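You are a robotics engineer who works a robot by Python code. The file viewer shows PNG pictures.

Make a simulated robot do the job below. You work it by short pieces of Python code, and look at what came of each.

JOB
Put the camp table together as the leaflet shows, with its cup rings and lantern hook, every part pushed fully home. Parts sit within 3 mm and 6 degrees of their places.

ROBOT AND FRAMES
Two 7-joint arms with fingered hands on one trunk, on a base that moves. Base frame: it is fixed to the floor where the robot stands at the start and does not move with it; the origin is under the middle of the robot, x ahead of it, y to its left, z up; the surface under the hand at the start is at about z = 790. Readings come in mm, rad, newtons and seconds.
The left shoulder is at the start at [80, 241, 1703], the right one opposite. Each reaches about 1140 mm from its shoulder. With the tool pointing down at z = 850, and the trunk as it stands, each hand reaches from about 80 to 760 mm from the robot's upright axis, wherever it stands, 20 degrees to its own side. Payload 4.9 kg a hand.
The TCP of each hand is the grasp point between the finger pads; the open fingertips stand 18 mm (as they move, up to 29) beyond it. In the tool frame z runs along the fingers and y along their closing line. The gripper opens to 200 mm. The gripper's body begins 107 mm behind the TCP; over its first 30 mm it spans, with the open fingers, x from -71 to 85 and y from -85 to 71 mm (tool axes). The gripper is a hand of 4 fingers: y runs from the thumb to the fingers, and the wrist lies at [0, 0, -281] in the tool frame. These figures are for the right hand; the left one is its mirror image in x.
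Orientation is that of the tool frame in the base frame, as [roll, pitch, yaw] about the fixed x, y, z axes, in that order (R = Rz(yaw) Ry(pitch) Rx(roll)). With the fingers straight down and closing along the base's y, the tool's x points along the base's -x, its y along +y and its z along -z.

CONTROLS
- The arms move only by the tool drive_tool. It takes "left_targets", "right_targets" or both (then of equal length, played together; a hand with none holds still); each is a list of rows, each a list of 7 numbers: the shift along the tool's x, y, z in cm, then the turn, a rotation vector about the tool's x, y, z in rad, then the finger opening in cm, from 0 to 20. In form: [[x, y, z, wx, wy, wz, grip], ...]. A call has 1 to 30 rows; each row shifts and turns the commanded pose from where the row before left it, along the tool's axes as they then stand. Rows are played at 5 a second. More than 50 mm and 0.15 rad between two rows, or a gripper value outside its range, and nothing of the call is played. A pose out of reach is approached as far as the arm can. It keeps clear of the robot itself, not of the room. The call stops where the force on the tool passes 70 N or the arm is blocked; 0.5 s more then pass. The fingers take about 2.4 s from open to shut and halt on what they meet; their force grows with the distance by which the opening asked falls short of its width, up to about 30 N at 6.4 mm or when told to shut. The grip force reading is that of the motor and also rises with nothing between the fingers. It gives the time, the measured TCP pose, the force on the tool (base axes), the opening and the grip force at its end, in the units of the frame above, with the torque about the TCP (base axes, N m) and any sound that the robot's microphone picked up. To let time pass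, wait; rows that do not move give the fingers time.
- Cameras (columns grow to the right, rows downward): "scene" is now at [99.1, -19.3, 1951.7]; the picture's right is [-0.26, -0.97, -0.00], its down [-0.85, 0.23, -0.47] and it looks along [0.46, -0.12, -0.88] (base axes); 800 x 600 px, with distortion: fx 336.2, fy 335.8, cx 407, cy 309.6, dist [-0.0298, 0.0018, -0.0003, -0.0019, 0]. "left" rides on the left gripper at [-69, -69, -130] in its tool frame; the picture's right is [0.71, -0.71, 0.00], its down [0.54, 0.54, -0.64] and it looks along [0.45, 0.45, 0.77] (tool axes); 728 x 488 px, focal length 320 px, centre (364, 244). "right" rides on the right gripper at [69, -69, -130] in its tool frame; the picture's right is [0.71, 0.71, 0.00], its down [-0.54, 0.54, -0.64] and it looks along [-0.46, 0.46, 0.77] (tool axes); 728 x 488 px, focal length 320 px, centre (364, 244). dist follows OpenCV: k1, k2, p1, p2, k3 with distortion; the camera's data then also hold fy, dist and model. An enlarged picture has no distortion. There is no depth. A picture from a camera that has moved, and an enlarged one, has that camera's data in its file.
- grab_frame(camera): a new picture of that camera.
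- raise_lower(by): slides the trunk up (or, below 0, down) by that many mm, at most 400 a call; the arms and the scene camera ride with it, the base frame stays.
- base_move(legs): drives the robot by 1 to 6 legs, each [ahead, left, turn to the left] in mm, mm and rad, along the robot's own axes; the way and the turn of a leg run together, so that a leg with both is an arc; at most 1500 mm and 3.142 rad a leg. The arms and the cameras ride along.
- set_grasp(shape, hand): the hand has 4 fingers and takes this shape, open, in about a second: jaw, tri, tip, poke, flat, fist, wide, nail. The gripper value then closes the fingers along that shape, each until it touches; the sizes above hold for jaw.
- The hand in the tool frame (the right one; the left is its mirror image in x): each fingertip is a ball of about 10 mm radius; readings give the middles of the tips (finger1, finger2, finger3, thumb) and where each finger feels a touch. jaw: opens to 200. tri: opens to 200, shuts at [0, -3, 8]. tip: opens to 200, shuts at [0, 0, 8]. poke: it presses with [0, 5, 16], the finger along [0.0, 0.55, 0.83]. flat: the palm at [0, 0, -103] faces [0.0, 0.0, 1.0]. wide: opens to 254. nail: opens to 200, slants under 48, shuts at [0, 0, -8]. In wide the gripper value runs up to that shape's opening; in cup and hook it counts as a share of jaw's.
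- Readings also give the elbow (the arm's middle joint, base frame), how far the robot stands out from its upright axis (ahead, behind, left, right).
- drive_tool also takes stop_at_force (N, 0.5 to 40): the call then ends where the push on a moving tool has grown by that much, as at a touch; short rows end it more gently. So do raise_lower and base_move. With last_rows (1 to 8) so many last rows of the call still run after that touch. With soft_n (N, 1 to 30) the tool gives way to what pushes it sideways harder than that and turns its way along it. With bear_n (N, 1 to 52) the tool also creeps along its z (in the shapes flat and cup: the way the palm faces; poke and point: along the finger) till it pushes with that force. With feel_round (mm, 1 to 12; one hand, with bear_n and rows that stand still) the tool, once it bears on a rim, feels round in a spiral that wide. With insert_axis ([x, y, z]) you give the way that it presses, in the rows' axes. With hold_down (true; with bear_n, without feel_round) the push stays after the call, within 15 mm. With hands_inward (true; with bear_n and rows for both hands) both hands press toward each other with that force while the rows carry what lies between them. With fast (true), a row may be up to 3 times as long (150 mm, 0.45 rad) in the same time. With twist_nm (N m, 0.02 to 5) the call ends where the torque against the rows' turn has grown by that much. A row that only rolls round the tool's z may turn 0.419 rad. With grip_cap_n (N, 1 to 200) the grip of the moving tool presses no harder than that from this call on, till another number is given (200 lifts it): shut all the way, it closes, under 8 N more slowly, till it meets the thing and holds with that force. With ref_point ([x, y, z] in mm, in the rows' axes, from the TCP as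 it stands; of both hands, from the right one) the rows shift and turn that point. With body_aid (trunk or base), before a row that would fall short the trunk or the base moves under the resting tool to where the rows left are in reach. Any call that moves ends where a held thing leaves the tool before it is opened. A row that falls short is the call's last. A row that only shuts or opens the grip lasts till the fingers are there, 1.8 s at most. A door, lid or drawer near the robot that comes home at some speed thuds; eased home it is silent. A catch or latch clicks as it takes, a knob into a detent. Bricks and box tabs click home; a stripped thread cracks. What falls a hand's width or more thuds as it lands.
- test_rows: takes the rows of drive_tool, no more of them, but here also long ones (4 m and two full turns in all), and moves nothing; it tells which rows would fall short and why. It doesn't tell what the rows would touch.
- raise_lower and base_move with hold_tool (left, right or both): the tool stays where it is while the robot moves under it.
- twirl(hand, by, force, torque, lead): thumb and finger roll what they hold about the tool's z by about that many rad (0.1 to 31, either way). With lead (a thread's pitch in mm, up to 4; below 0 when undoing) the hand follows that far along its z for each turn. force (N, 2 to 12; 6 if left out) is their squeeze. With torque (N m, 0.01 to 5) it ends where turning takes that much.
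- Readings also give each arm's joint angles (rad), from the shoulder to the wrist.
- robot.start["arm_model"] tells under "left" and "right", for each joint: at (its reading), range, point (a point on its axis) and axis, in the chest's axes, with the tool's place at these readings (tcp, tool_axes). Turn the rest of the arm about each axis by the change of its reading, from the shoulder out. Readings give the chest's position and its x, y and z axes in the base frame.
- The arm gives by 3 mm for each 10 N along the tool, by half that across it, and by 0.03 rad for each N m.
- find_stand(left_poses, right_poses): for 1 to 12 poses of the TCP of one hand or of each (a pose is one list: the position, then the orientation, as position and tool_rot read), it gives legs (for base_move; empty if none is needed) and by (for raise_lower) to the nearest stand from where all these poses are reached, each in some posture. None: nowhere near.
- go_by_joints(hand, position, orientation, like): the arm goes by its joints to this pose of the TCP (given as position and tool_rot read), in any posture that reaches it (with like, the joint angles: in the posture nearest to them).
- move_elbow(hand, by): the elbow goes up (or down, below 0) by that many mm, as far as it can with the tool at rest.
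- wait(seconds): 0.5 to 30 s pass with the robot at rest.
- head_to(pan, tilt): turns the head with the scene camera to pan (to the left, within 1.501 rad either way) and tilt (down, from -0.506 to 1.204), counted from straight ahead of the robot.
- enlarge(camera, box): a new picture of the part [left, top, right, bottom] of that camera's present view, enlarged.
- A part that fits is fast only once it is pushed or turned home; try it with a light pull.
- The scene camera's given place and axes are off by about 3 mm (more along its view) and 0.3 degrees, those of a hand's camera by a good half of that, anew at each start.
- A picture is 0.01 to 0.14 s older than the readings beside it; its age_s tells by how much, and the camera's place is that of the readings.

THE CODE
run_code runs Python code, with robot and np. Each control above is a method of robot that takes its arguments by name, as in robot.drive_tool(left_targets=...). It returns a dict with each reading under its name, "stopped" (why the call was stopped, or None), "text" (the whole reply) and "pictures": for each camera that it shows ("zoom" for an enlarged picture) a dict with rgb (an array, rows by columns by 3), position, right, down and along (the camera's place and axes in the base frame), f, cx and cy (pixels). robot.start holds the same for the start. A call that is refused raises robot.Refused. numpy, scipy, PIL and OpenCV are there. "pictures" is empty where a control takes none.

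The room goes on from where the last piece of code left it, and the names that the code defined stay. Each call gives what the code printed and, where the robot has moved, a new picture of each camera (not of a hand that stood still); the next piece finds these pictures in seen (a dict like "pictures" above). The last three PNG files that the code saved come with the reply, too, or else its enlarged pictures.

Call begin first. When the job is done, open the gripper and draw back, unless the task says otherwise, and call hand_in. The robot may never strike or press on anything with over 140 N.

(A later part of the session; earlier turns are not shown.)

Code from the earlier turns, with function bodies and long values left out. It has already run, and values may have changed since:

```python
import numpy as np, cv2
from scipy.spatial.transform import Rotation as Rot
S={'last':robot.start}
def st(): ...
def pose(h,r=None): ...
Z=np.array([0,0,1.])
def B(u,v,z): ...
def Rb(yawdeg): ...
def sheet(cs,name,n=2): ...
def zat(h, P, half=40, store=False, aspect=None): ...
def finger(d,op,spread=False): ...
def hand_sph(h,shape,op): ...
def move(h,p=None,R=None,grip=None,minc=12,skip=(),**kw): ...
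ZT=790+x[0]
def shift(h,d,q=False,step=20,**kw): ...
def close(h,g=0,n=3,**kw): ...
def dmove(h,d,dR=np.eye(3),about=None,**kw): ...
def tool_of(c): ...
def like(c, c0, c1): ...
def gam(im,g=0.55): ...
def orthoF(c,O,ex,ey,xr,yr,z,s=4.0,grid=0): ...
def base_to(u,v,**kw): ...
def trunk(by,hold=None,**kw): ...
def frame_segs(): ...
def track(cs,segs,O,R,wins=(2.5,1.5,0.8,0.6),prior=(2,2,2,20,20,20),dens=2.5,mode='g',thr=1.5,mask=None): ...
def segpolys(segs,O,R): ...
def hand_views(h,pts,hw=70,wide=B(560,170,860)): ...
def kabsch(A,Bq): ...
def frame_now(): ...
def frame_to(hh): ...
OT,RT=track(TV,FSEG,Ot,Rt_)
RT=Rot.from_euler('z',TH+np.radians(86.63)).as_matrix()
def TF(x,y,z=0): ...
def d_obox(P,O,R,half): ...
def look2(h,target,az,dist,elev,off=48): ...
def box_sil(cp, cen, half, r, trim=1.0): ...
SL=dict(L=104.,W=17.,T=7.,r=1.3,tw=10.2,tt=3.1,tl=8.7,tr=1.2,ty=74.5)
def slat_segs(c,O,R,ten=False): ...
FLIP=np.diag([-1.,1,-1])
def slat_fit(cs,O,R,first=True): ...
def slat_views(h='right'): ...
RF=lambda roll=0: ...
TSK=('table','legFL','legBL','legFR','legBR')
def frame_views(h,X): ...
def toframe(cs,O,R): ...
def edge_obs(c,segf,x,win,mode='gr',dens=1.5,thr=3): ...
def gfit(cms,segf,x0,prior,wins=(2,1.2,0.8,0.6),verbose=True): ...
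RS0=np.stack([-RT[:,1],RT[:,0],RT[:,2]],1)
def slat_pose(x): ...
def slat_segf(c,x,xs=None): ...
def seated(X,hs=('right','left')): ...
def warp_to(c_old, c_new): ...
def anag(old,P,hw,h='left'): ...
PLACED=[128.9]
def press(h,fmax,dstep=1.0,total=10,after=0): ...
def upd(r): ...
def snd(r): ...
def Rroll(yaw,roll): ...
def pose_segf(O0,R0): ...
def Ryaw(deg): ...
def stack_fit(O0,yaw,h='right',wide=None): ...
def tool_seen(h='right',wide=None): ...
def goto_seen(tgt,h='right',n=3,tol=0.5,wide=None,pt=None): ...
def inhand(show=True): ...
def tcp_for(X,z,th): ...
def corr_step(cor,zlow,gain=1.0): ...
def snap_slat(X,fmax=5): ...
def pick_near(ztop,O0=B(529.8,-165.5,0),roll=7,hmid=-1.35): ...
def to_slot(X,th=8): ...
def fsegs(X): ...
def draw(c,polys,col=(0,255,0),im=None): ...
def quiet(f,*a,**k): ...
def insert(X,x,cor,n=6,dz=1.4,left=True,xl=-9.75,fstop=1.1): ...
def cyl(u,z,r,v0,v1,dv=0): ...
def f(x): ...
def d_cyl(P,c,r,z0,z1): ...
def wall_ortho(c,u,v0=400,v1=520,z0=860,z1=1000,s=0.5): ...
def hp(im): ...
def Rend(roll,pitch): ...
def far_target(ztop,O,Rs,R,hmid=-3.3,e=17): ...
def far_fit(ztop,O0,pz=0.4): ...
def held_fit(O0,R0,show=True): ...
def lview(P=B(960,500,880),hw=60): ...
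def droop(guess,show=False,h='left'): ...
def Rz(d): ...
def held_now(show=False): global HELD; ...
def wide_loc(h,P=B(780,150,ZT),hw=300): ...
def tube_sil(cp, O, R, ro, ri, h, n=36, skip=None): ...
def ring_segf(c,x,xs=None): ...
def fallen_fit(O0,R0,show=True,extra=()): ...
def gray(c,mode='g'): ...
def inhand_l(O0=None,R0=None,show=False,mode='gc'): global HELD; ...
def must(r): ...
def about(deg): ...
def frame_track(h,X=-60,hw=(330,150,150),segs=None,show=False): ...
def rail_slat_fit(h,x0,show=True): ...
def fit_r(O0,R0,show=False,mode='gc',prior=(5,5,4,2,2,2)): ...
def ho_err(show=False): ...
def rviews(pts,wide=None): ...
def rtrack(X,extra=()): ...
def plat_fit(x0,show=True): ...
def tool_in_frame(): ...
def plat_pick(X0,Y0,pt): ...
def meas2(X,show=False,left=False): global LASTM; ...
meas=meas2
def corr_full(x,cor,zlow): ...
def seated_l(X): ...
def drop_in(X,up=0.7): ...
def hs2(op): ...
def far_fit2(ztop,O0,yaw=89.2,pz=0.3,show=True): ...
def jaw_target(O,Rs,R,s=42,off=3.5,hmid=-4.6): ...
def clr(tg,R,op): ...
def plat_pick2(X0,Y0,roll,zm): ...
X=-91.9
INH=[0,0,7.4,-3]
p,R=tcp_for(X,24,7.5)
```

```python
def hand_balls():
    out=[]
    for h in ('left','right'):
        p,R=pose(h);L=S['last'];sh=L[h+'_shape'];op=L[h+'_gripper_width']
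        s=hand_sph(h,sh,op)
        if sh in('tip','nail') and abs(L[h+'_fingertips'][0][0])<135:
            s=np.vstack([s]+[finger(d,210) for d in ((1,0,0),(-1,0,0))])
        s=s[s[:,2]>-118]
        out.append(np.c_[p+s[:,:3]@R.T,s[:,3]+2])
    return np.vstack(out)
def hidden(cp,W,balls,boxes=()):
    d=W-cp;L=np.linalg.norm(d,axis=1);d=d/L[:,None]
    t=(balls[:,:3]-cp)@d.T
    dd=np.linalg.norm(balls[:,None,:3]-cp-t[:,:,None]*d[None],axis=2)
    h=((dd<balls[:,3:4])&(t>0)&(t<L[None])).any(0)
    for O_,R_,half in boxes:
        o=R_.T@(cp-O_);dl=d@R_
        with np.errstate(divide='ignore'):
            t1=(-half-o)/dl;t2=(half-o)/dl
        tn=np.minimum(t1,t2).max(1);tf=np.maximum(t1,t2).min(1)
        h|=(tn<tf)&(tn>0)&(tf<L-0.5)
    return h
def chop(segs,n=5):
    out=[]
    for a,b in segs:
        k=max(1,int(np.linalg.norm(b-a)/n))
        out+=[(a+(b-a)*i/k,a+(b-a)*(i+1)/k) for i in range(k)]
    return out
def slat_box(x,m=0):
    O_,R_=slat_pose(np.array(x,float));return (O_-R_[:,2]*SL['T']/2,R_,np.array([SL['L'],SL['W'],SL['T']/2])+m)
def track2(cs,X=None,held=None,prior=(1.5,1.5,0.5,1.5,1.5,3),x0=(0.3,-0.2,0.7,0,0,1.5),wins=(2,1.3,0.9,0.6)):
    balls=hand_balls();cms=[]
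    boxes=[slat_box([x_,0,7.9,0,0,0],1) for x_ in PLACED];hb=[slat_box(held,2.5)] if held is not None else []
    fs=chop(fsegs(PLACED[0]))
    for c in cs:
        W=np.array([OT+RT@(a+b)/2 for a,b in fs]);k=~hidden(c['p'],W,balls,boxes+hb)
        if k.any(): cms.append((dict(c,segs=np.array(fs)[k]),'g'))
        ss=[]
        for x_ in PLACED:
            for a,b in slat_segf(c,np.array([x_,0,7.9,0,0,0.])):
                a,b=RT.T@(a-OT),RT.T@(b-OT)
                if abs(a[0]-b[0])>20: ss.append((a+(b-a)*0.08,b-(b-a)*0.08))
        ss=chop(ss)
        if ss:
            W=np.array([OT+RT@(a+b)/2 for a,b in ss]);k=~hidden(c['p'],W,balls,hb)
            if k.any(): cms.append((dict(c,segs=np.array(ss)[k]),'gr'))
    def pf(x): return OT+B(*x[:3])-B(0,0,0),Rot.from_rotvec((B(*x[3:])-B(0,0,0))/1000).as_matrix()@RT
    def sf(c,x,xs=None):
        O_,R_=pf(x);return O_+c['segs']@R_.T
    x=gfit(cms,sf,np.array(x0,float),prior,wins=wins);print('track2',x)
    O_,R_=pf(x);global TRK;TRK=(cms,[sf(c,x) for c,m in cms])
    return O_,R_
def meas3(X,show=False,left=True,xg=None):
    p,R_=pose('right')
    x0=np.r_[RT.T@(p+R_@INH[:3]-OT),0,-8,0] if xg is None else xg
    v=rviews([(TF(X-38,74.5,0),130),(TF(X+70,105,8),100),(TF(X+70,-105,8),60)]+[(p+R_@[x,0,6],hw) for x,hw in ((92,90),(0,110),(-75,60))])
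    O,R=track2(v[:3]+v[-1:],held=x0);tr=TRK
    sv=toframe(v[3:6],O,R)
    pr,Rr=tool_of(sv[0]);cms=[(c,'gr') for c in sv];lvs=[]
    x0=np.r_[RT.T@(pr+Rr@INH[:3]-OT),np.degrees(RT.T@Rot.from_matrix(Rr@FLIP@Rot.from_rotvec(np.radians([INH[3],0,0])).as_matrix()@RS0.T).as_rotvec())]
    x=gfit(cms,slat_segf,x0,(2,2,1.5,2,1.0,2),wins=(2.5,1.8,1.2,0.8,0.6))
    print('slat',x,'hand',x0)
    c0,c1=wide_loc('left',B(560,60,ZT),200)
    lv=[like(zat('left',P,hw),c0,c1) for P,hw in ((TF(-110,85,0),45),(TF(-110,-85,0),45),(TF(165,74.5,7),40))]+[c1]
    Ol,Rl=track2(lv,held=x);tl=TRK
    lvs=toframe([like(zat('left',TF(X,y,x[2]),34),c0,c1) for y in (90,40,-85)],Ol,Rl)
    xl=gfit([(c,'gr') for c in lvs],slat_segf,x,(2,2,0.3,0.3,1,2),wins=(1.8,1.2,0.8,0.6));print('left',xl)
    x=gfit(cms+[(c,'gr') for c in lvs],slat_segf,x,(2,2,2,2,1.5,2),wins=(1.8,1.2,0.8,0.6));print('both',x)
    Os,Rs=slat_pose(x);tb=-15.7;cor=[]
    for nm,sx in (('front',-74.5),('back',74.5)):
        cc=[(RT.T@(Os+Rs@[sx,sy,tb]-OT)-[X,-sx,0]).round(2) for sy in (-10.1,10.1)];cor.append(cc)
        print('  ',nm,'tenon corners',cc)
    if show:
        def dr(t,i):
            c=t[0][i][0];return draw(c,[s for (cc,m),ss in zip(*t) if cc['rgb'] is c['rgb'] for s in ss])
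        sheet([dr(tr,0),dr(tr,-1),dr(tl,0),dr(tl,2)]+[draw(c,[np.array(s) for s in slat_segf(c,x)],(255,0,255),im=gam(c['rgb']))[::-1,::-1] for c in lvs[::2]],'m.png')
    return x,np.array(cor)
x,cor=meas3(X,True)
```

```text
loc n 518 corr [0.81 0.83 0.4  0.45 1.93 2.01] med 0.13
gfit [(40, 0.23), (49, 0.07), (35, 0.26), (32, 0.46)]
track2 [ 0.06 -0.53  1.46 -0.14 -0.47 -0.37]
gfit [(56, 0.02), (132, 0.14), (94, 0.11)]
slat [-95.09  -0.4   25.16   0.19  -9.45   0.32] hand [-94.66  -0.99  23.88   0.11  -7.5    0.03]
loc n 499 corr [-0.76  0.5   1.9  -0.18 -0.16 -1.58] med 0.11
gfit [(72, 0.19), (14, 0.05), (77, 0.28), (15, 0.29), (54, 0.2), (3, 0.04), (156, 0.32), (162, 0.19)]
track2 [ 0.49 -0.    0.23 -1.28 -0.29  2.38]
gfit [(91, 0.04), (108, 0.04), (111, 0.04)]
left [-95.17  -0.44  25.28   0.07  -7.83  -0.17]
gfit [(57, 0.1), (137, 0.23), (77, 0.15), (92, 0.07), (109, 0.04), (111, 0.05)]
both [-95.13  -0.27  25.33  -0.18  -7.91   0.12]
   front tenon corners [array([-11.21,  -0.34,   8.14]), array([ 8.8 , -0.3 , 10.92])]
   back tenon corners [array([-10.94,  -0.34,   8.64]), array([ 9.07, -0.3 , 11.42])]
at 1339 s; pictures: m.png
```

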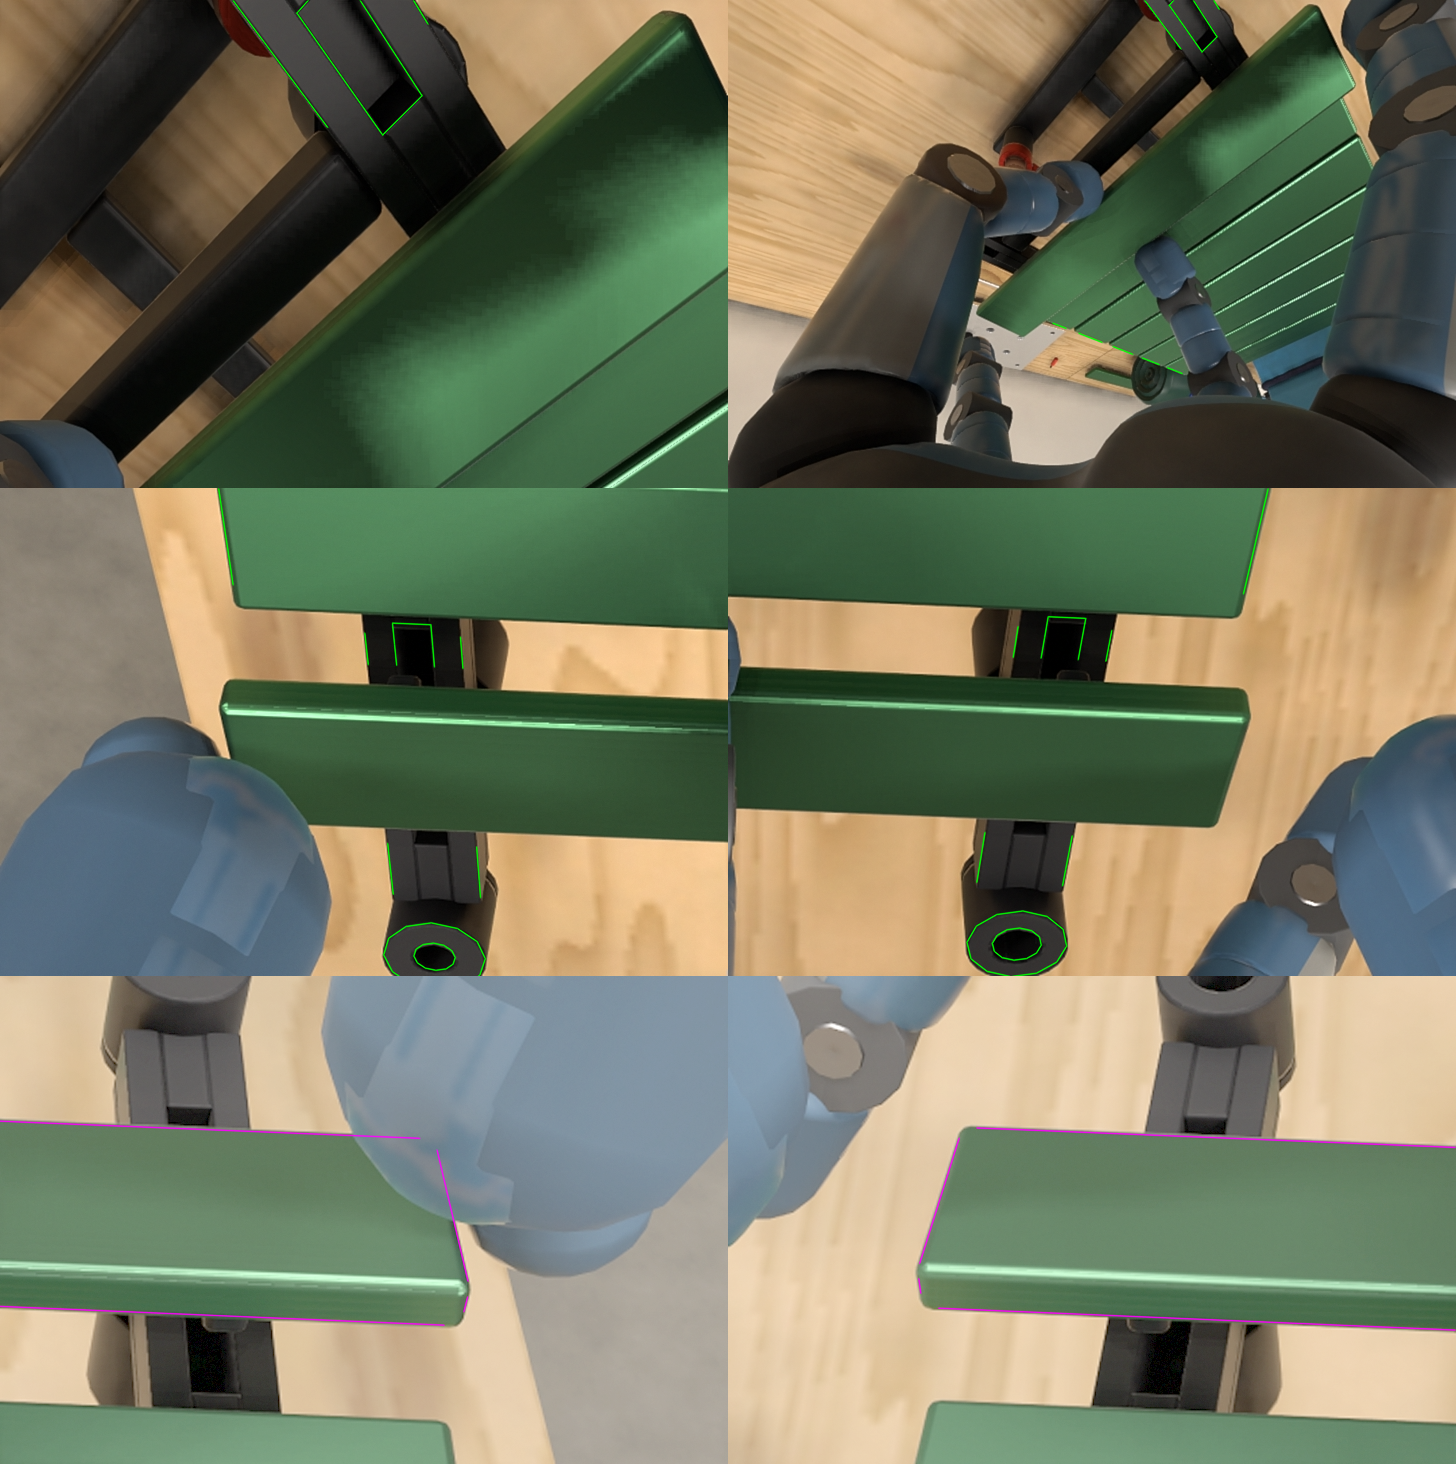

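```python
def meas_avg(X,show=False,left=True):
    xa,ca=meas2(X,False,True)
    xb,cb=meas3(X,show,True,xa)
    global DIFF;DIFF=xb-xa
    x=(xa+xb)/2;cor=(ca+cb)/2
    x[1]=xb[1];cor[:,:,1]=cb[:,:,1]
    return x,cor
meas=meas_avg
x,cor=quiet(meas,X);print(x,DIFF)
x,cor=corr_full(x,cor,4.5);print(DIFF)
x2=x.copy();x2[5]*=0.6
x,cor=corr_full(x2,cor,2.0);print(DIFF)
print(cor)
ok=abs(cor[:,:,1]).max()<0.7 and abs(cor[:,0,0]+9.75).max()<0.9
print(ok)
if ok:
    x,cor=insert(X,x,cor,n=5,dz=1.1,fstop=0.6)
    x,cor=meas(X,True,True)
```

```text
[-94.91  -0.26  25.31  -0.17  -8.01   0.12] [-0.42 -0.09  0.15 -0.03  0.18  0.03]
slat [-93.78   0.31  21.17  -0.13  -7.94   0.05] low [-9.76  0.29  4.04] [-9.66  0.29  4.41]
[-0.43 -0.39  0.24  0.11  0.05 -0.18]
slat [-93.71   0.03  19.31  -0.1   -8.04   0.  ] low [-9.61  0.01  2.23] [-9.62  0.01  2.48]
[-0.59 -0.08 -0.04  0.05  0.16  0.01]
[[[-9.61  0.01  2.23]
  [10.39  0.01  5.05]]

 [[-9.62  0.01  2.48]
  [10.38  0.01  5.3 ]]]
True
d [-0.1  -0.08 -1.1 ] F [ 0.4  0.2 -0.7] low [-9.85 -0.1   0.47] [-9.79 -0.09  0.74] high z [3.29 3.56] roll -8.0
d [ 0.05  0.   -1.1 ] F [-0.3  0.2 -0.3] low [-9.99 -0.22 -0.21] [-9.79 -0.22  0.21] high z [2.59 3.01] roll -8.0
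d [ 0.1   0.08 -1.1 ] F [ 0.4 -0.1  1.4] low [-9.32 -0.27 -0.74] [-8.91 -0.27 -0.28] high z [2.17 2.63] roll -8.3
loc n 545 corr [ 0.32  0.76 -0.36 -2.    2.39  0.21] med 0.14
track shift [ 0.67 -0.39  0.82] rot mrad [-0.51 -0.73 -4.62] n 151 med 0.28
gfit [(56, 0.04), (134, 0.11), (91, 0.11)]
slat [-93.53  -0.14  16.85   0.19  -9.74   0.61] hand [-93.13  -0.72  15.57   0.15  -7.56   0.28]
loc n 491 corr [-0.34  0.26  1.55 -0.7  -0.72 -2.03] med 0.11
track shift [0.62 0.17 0.97] rot mrad [-2.04 -0.49  2.69] n 171 med 0.12
gfit [(57, 0.19), (139, 0.27), (91, 0.22), (96, 0.08), (109, 0.04), (108, 0.08)]
both [-93.06   0.12  16.46  -0.21  -8.38   0.24]
   front tenon corners [array([-9.15,  0.02, -0.85]), array([10.83,  0.11,  2.1 ])]
   back tenon corners [array([-8.57,  0.02, -0.25]), array([11.41,  0.11,  2.7 ])]
loc n 546 corr [ 0.33  0.7  -0.34 -2.12  2.36  0.1 ] med 0.13
gfit [(40, 0.2), (51, 0.08), (40, 0.24), (37, 0.52)]
track2 [ 0.12 -0.47  1.35 -0.07 -0.38 -0.29]
gfit [(56, 0.04), (134, 0.1), (92, 0.12)]
slat [-93.43  -0.27  16.34   0.14  -9.76   0.36] hand [-93.02  -0.84  15.03   0.1   -7.54   0.04]
loc n 483 corr [-0.44  0.24  1.6  -0.65 -0.57 -1.76] med 0.12
gfit [(82, 0.2), (14, 0.03), (72, 0.4), (15, 0.48), (52, 0.22), (2, 0.1), (171, 0.35), (166, 0.15)]
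track2 [ 0.49 -0.41  0.04 -0.68 -0.28  1.54]
gfit [(95, 0.04), (110, 0.04), (109, 0.04)]
left [-93.14  -0.5   16.7    0.05  -8.    -0.01]
gfit [(56, 0.13), (138, 0.19), (76, 0.2), (95, 0.04), (109, 0.06), (107, 0.04)]
both [-93.33  -0.27  16.53  -0.13  -8.15   0.18]
   front tenon corners [array([-9.43, -0.34, -0.62]), array([10.56, -0.27,  2.24])]
   back tenon corners [array([-8.98, -0.34, -0.26]), array([11.01, -0.27,  2.6 ])]
at 1346 s; pictures: scene, right, m.png
```

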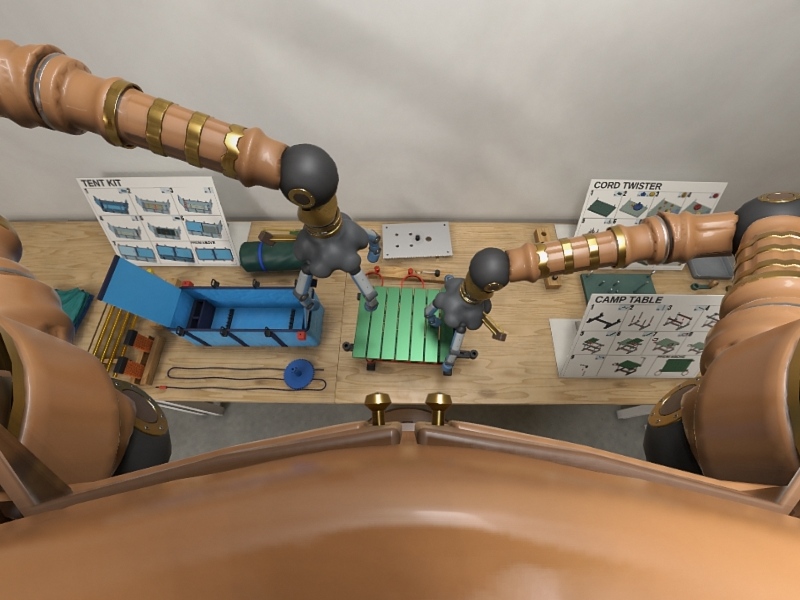

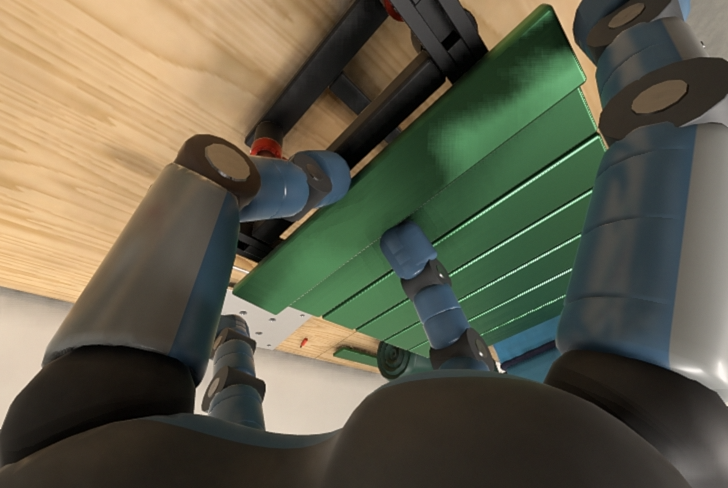

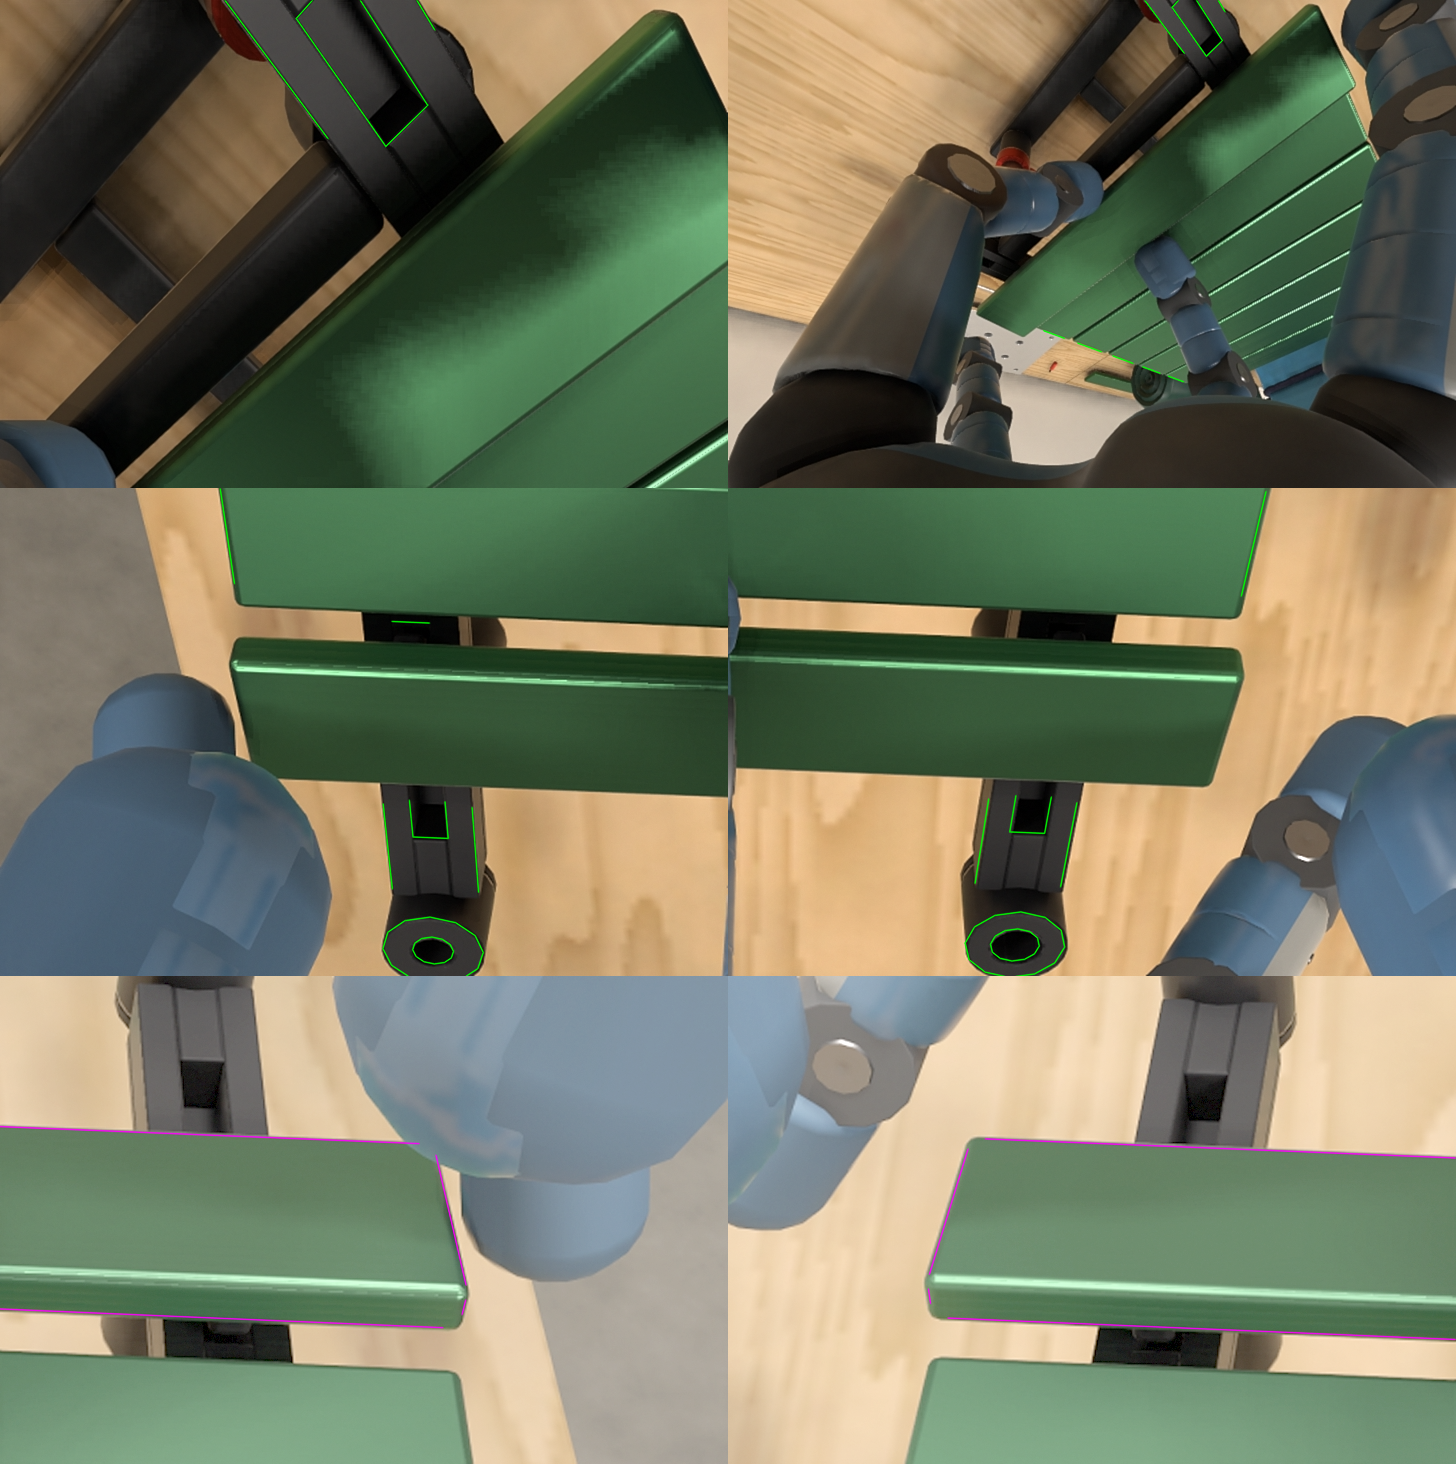

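```python
r=st();print(r.get('right_touch'),r['right_fingertips'],r['right_mean force'],r['right_torque'] if 'right_torque' in r else None)
print(r['text'][:1500])
p,R=pose('right')
cs=[zat('right',p+R@[0,26,12],60),zat('left',p+R@[0,-26,12],25),zat('right',p+R@[0,-26,12],60),zat('scene',p,70)]
sheet([gam(c['rgb']) for c in cs],'a.png')
```

```text
[None, [0.1, 18.9, 9.9], None, [0.7, -17.9, 9.2]] [[116.0, 0.6, 6.0], [-0.6, 25.5, 8.7], [-128.5, -0.1, 0.6], [0.1, -24.6, 8.4]] [0.16, 0.85, 1.47] [0.0, 0.0, 0.01]
time: 1346.1
left_position: [637.8, 161.5, 1171.0]
left_tool_rot: [-3.141, 0.004, -1.048]
left_ft_force: [0.5, -0.1, -0.6]
left_mean force: [-0.12, 0.02, -0.11]
left_torque: [-0.01, 0.0, 0.01]
left_gripper_width: 139.4
left_finger_force: 0.1
left_shape: jaw
left_fingertips: [[-79.5, -0.5, 7.9], [-0.1, 80.4, 8.2], [80.1, -0.2, 8.7], [0.0, -78.8, 7.7]]
left_joint angles: [0.756, 1.777, -1.939, 2.424, 1.428, -1.178, -0.707]
left_elbow: [722.2, 532.8, 1619.6]
right_position: [558.9, -67.2, 970.1]
right_tool_rot: [2.96, -0.001, 2.82]
right_ft_force: [0.1, 1.0, 1.7]
right_mean force: [0.16, 0.85, 1.47]
right_torque: [0.0, 0.0, 0.01]
right_gripper_width: 31.0
right_finger_force: 5.9
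right_shape: tip
right_fingertips: [[116.0, 0.6, 6.0], [-0.6, 25.5, 8.7], [-128.5, -0.1, 0.6], [0.1, -24.6, 8.4]]
right_touch: [-, [0.1, 18.9, 9.9], -, [0.7, -17.9, 9.2]]
right_joint angles: [0.848, 1.319, -2.246, 2.239, 0.902, -1.063, 0.093]
right_elbow: [415.1, -479.8, 1404.2]
trunk travel left (down, up): [-556.0, 284.0]
robot x, y, heading: [177.3, 140.5, -0.259]
stands out: [562.0, 300.0, 603.0, 624.0]
chest position: [185.5, 139.3, 1539.7]
chest axes: [[0.9677, -0.2521, -0.0039], [0.2521, 0.9677, 0.0], [0.0038, -0.001, 1.0]]
head pan, tilt: [0.0, 1.15]
Traceback (most recent call last):
  File "code223", line 5, in <module>
    sheet([gam(c['rgb']) for c in cs],'a.png')
    ~~~~~^^^^^^^^^^^^^^^^^^^^^^^^^^^^^^^^^^^^^
  File "code24", line 26, in sheet
    save(np.vstack([np.hstack(ims[i:i+n]) for i in range(0,len(ims),n)]),name)
                    ~~~~~~~~~^^^^^^^^^^^^
ValueError: all the input array dimensions except for the concatenation axis must match exactly, but along dimension 0, the array at index 0 has size 488 and the array at index 1 has size 602
at 1346 s; pictures: scene, 4388_zoom.png, 4390_zoom.png, 4392_zoom.png
```

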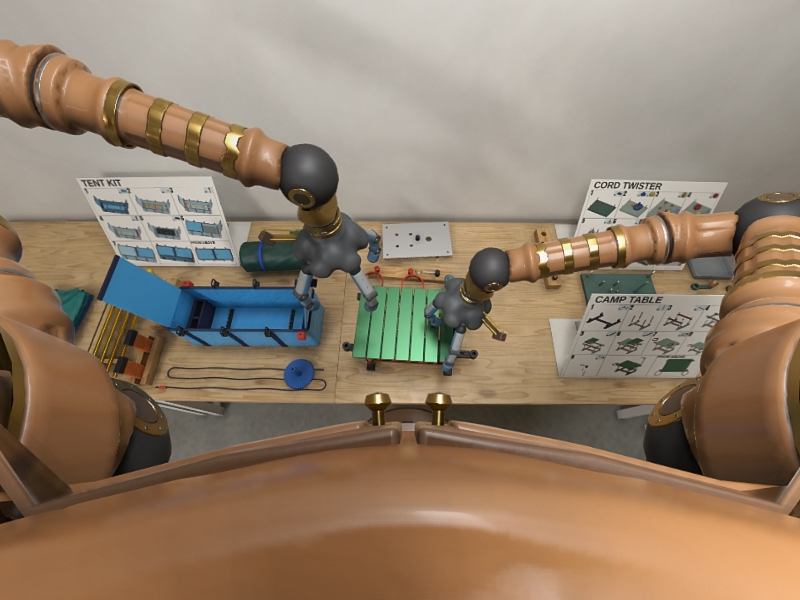

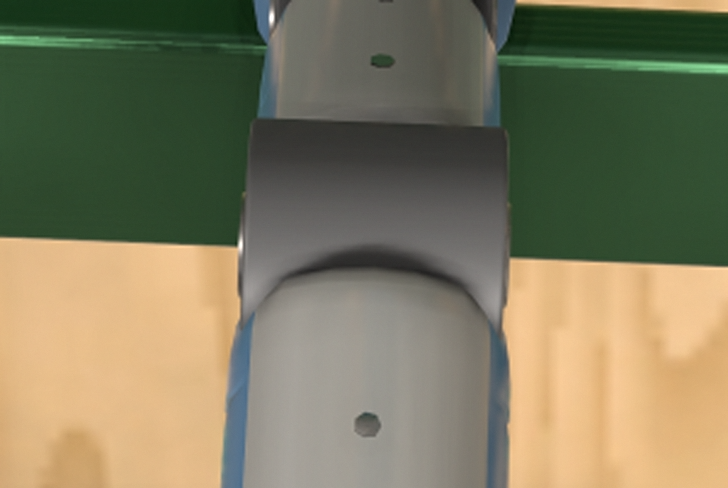

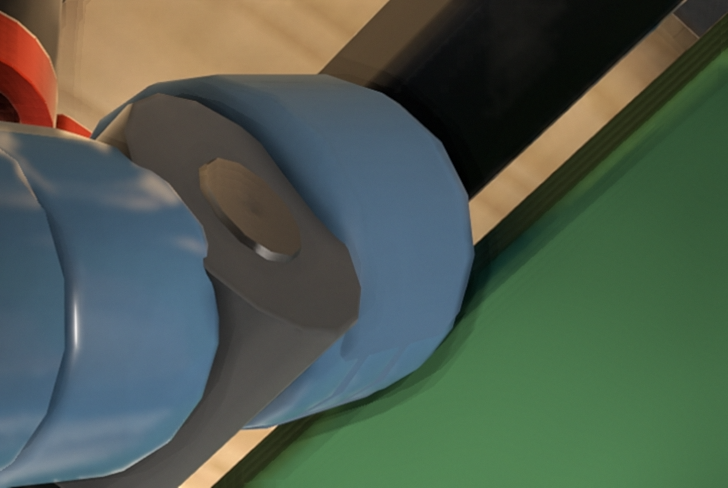

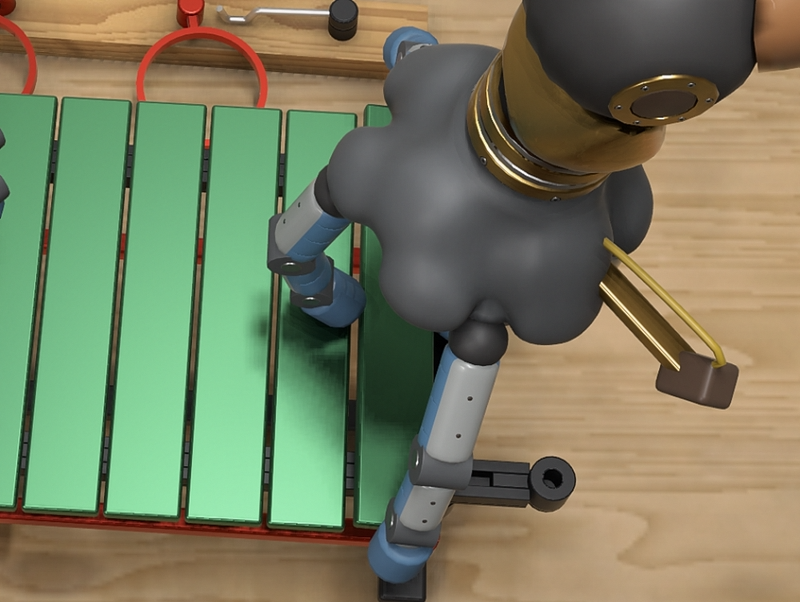

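```python
for i in range(6):
    d=np.array([0.8*(-9.8-cor[:,0,0].mean()),0.7*(-0.05-cor[:,:,1].mean()),0.35 if i==0 else 0])
    if i and abs(d[0])<0.17 and abs(d[1])<0.2 and abs(x[5])<0.2: break
    if abs(x[5])>0.15: dmove('right',RT@d,Rz(-0.6*x[5]),about=slat_pose(x)[0],q=True)
    else: shift('right',RT@d,step=3,q=True)
    r=st();F=RT.T@np.array(r['right_mean force'])
    x,cor=quiet(meas,X)
    print('d',d,'F',F.round(1),'low',cor[0,0],cor[1,0],'high z',cor[:,1,2],'roll %.1f'%x[4],DIFF[:3])
```

```text
d [-0.61  0.18  0.35] F [0.7 0.2 1.6] low [-9.37 -0.32 -0.75] [-8.97 -0.31 -0.33] high z [2.17 2.58] roll -8.3 [-0.51 -0.26  0.07]
d [-0.5   0.17  0.  ] F [ 0.9 -0.3  1.5] low [-9.68  0.28 -0.79] [-10.52   0.28  -0.34] high z [2.12 2.56] roll -8.3 [-0.46 -0.17 -0.  ]
d [ 0.24 -0.2   0.  ] F [0.2 0.8 1.9] low [-11.08  -0.28  -0.25] [-8.81 -0.27 -0.67] high z [2.69 2.27] roll -8.4 [-0.54 -0.28  0.05]
d [0.12 0.06 0.  ] F [0.  0.1 0.6] low [-9.45  0.42 -0.64] [-9.64  0.42 -0.14] high z [2.33 2.84] roll -8.5 [-0.61 -0.1   0.01]
d [-0.2  -0.32  0.  ] F [-0.5  0.2  0.7] low [-9.33  0.36 -0.64] [-9.3   0.36  0.02] high z [2.33 3.  ] roll -8.5 [-0.98 -0.66 -0.68]
d [-0.39 -0.27  0.  ] F [-0.4  0.2  0.9] low [-9.3   0.41 -0.42] [-9.45  0.41  0.1 ] high z [2.58 3.09] roll -8.5 [-1.05 -0.64 -0.24]
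at 1352 s; pictures: scene, 4749_zoom.png, 4751_zoom.png, 4753_zoom.png
```

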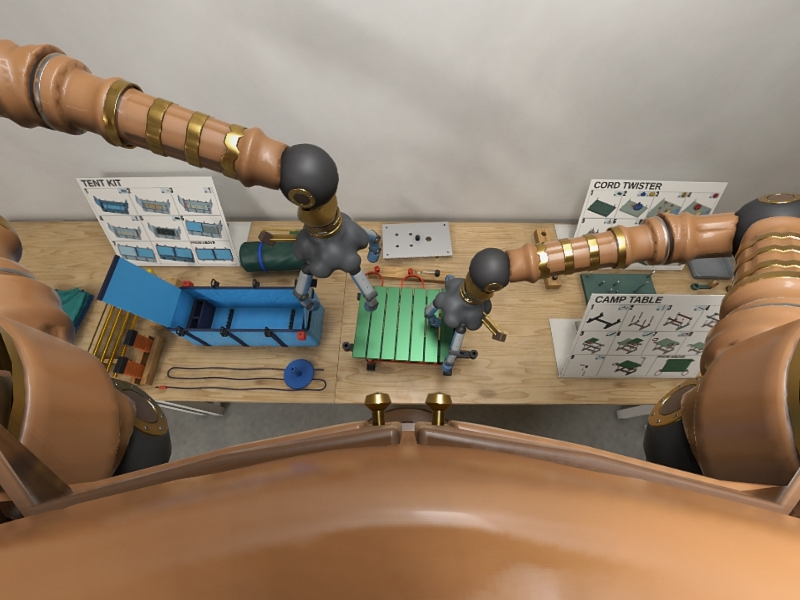

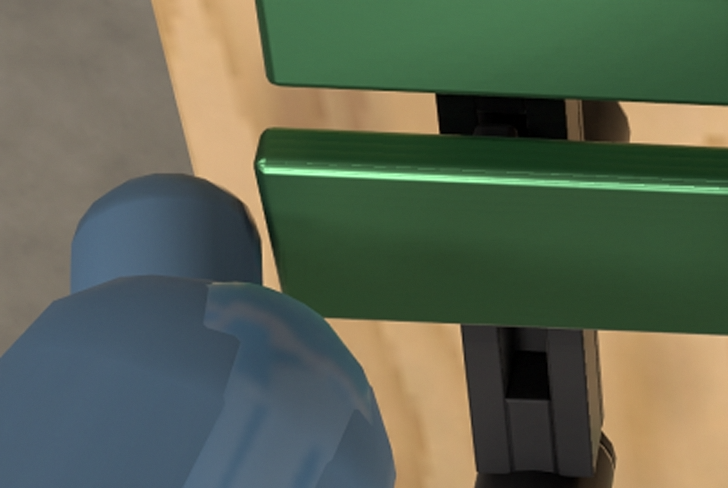

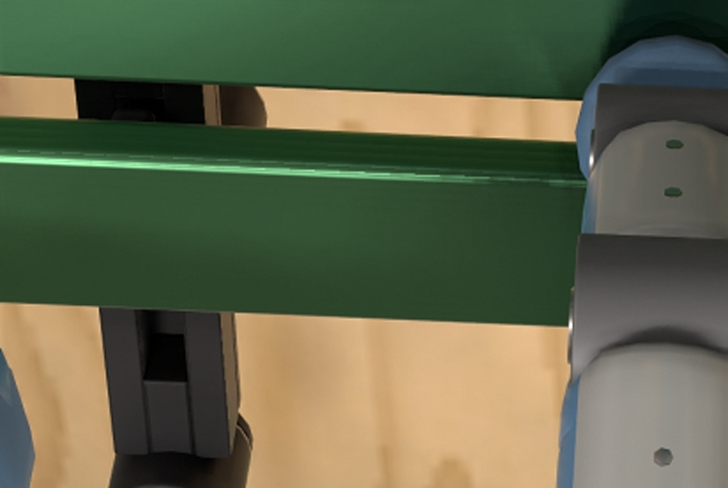

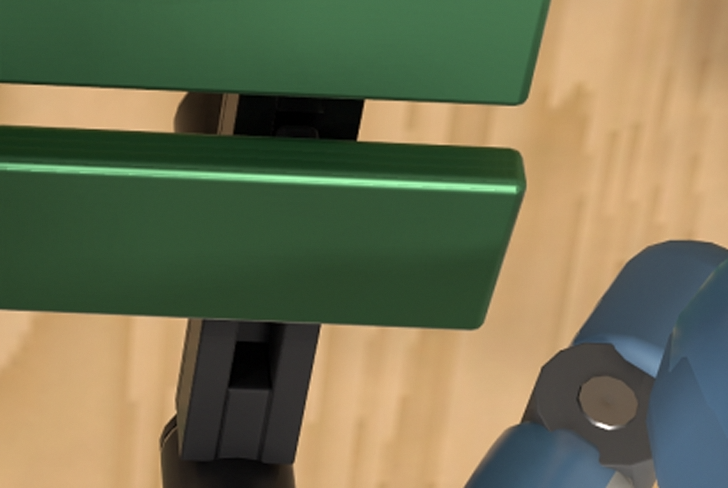

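```python
def show_x(d,r):
    F=RT.T@np.array(r['right_mean force'])
    print('d',d.round(2),'F',F.round(1),'low',cor[0,0],cor[1,0],'roll %.1f'%x[4],DIFF[:3])
d=np.array([0,0,1.0]);shift('right',RT@d,step=3,q=True);r=st();x,cor=quiet(meas,X);show_x(d,r)
for i in range(5):
    d=np.array([0.7*(-9.8-cor[:,0,0].mean()),0.7*(-0.1-cor[:,:,1].mean()),0])
    if abs(d[0])<0.17 and abs(d[1])<0.16: break
    shift('right',RT@d,step=3,q=True)
    r=st();x,cor=quiet(meas,X);show_x(d,r)
x,cor=meas(X,True)
```

```text
d [0. 0. 1.] F [ 0.2  0.3 -0.3] low [-6.28 -0.33  0.74] [-13.02  -0.18   1.06] roll -8.5 [-0.67 -0.32 -0.01]
d [-0.11  0.43  0.  ] F [ 0.1 -0.5 -0.6] low [-7.38 -0.13  0.8 ] [-12.05  -0.06   0.82] roll -8.5 [-0.62 -0.07 -0.04]
d [-0.06  0.21  0.  ] F [-0.2 -0.2 -0.4] low [-10.81   0.31   0.14] [-8.45  0.33  1.52] roll -8.5 [-0.58 -0.41 -0.19]
d [-0.12 -0.4   0.  ] F [-0.1  0.3 -0.4] low [-9.41  0.09  0.29] [-9.98  0.1   1.31] roll -8.5 [-0.55 -0.23 -0.01]
loc n 510 corr [-0.35 -0.33 -0.18 -1.14  0.46  0.23] med 0.15
track shift [ 0.43 -0.1   0.39] rot mrad [-0.28 -0.56 -3.51] n 137 med 0.26
gfit [(58, 0.04), (131, 0.12), (94, 0.12)]
slat [-94.12   0.14  18.13  -0.08  -9.67   0.22] hand [-93.58  -0.51  16.71   0.12  -7.41  -0.28]
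loc n 475 corr [-0.74  0.41  1.95 -0.17 -0.07 -1.45] med 0.1
track shift [ 0.53 -0.04  0.65] rot mrad [-1.47 -0.66  2.54] n 169 med 0.14
gfit [(58, 0.19), (139, 0.28), (92, 0.2), (97, 0.07), (107, 0.04), (107, 0.04)]
both [-93.8    0.5   17.68  -0.54  -8.53  -0.04]
   front tenon corners [array([-9.45,  0.35, -0.04]), array([10.52,  0.35,  2.96])]
   back tenon corners [array([-9.66,  0.36,  1.36]), array([10.32,  0.36,  4.35])]
loc n 514 corr [-0.91 -0.11 -1.01 -2.1   2.49  2.08] med 0.14
gfit [(41, 0.12), (18, 0.64), (41, 0.18), (39, 0.23)]
track2 [-0.36 -0.16  1.1  -0.79 -0.15  2.2 ]
gfit [(58, 0.04), (136, 0.14), (93, 0.11)]
slat [-94.48  -0.06  18.15  -0.09  -9.95  -0.11] hand [-93.94  -0.73  16.76   0.15  -7.6   -0.6 ]
loc n 487 corr [-0.46  0.25  1.7  -0.5  -0.57 -1.72] med 0.11
gfit [(76, 0.17), (14, 0.03), (72, 0.29), (15, 0.31), (54, 0.22), (2, 0.03), (165, 0.32), (164, 0.16)]
track2 [ 0.56  0.06  0.23 -1.16 -0.31  2.01]
gfit [(95, 0.05), (107, 0.04), (108, 0.04)]
left [-94.1    0.04  17.95  -0.18  -8.32  -0.42]
gfit [(57, 0.12), (138, 0.25), (93, 0.17), (96, 0.04), (109, 0.07), (108, 0.04)]
both [-94.23   0.17  17.83  -0.33  -8.42  -0.25]
   front tenon corners [array([-9.67,  0.11,  0.42]), array([10.31,  0.03,  3.37])]
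   back tenon corners [array([-10.37,   0.11,   1.23]), array([9.61, 0.03, 4.18])]
at 1356 s; pictures: scene, m.png
```

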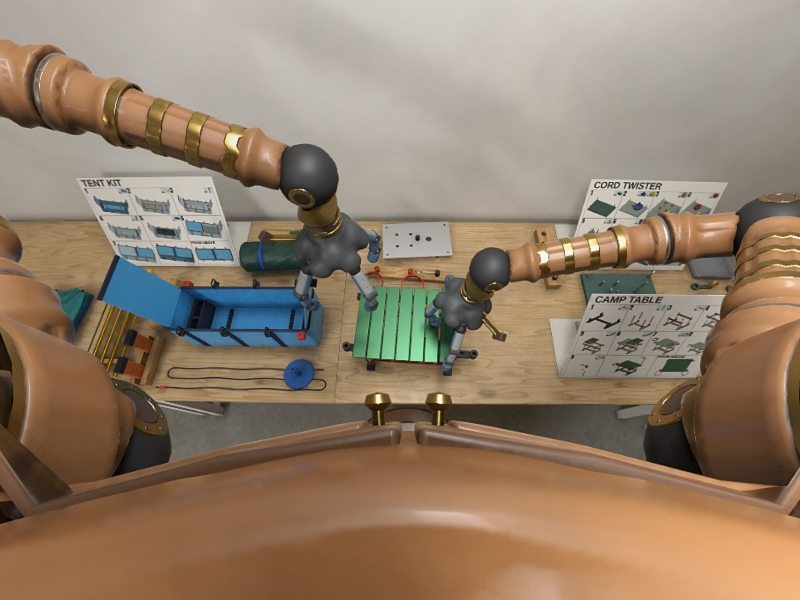

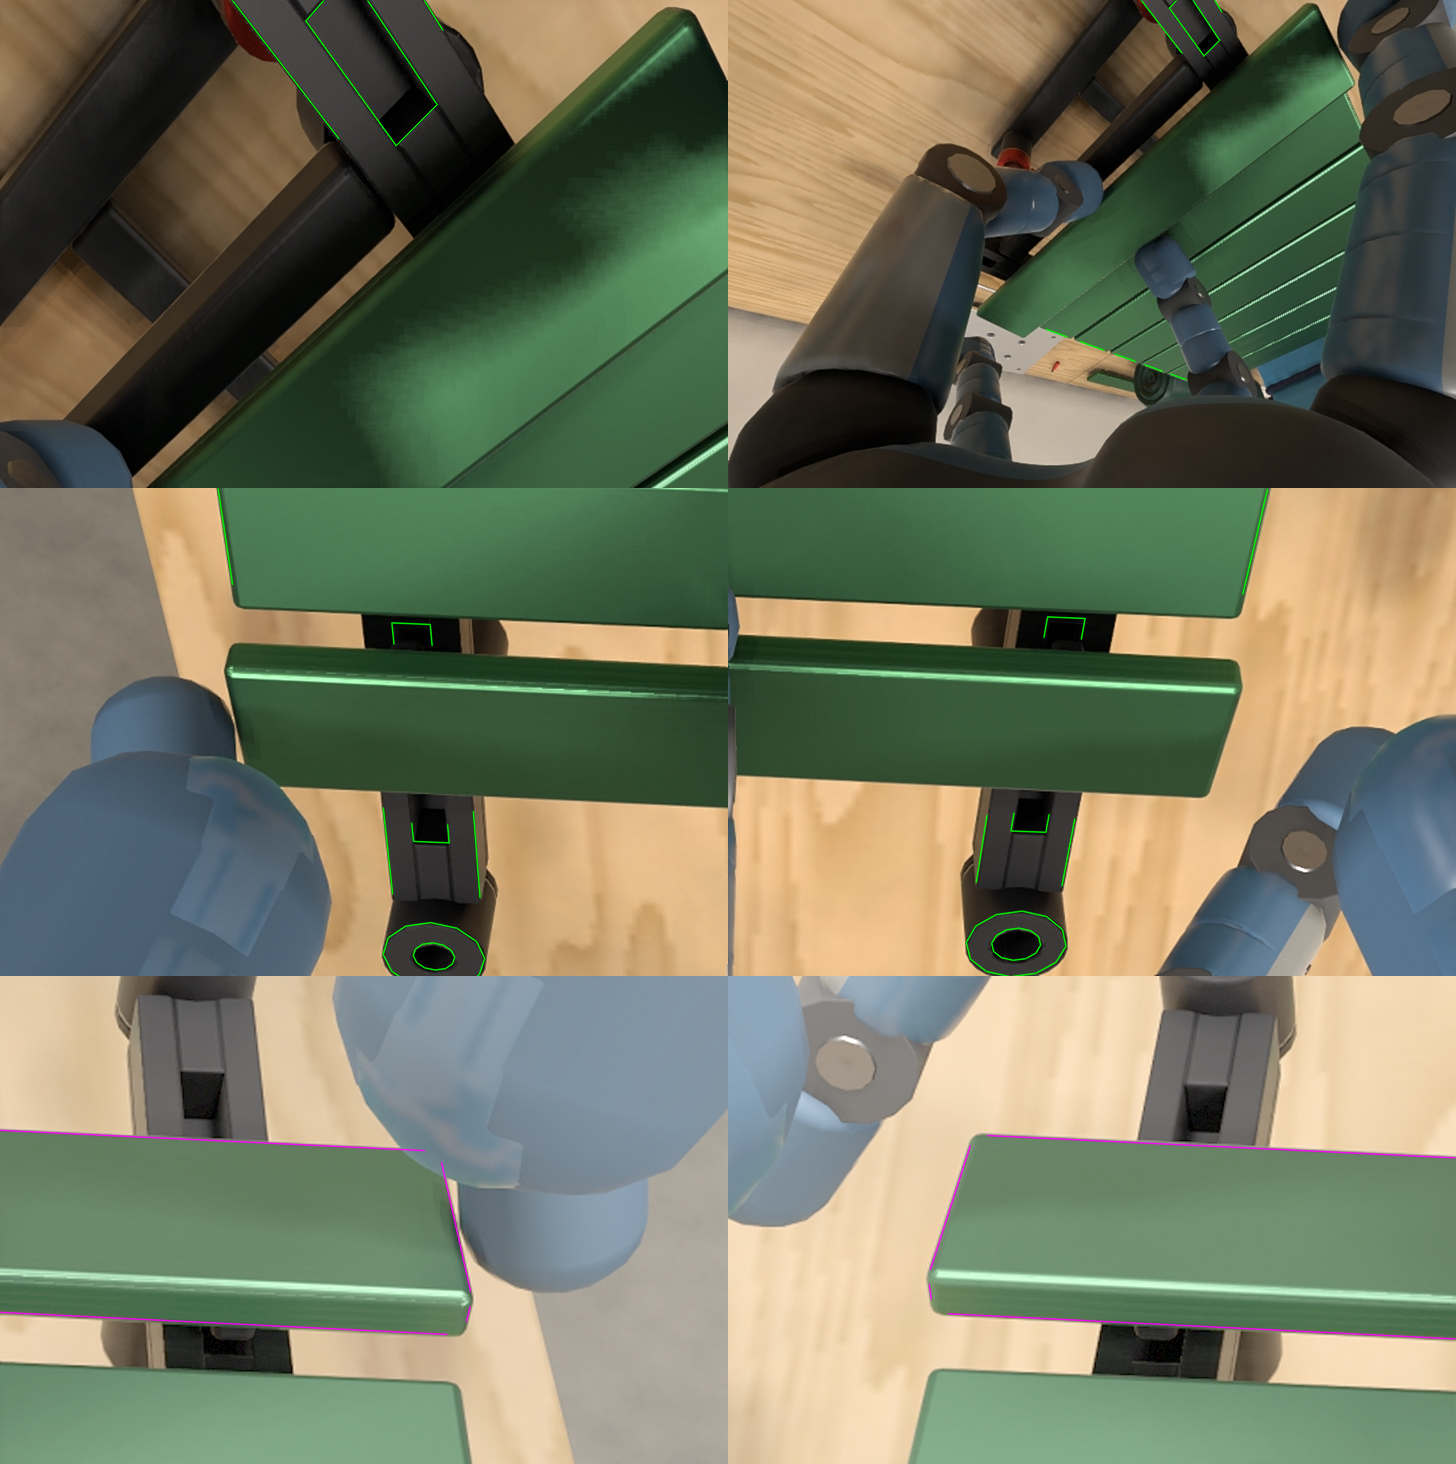

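```python
d=np.array([0,-0.1,-0.9]);shift('right',RT@d,step=3,q=True);st();r=upd(robot.wait(seconds=2));x,cor=quiet(meas,X);show_x(d,r)
ok=abs(cor[:,0,0]+9.75).max()<0.5 and abs(cor[:,:,1]).max()<0.35
print(ok)
if ok:
    close('right',4.0,3);st();seated_l(X)
```

```text
d [ 0.  -0.1 -0.9] F [ 0.1 -0.1 -0.5] low [-9.64 -0.16 -0.86] [-10.02  -0.16   0.38] roll -8.6 [-0.42 -0.38  0.09]
True
right B [556.   78.2 970.1] yaw -3.8 zdir [0.011, 0.18, -0.984] F [-0.7 -0.9  0. ] T [ 0.01 -0.02  0.  ] w 38.9 gf 0.0 q [0.85, 1.32, -2.24, 2.24, 0.9, -1.07, 0.1] 
   tips [[144.7, -0.5, -12.8], [0.4, 29.6, 7.9], [-145.2, 0.2, -12.9], [-0.3, -29.8, 7.7]]
at 1361 s; pictures: scene, right, a.png
```

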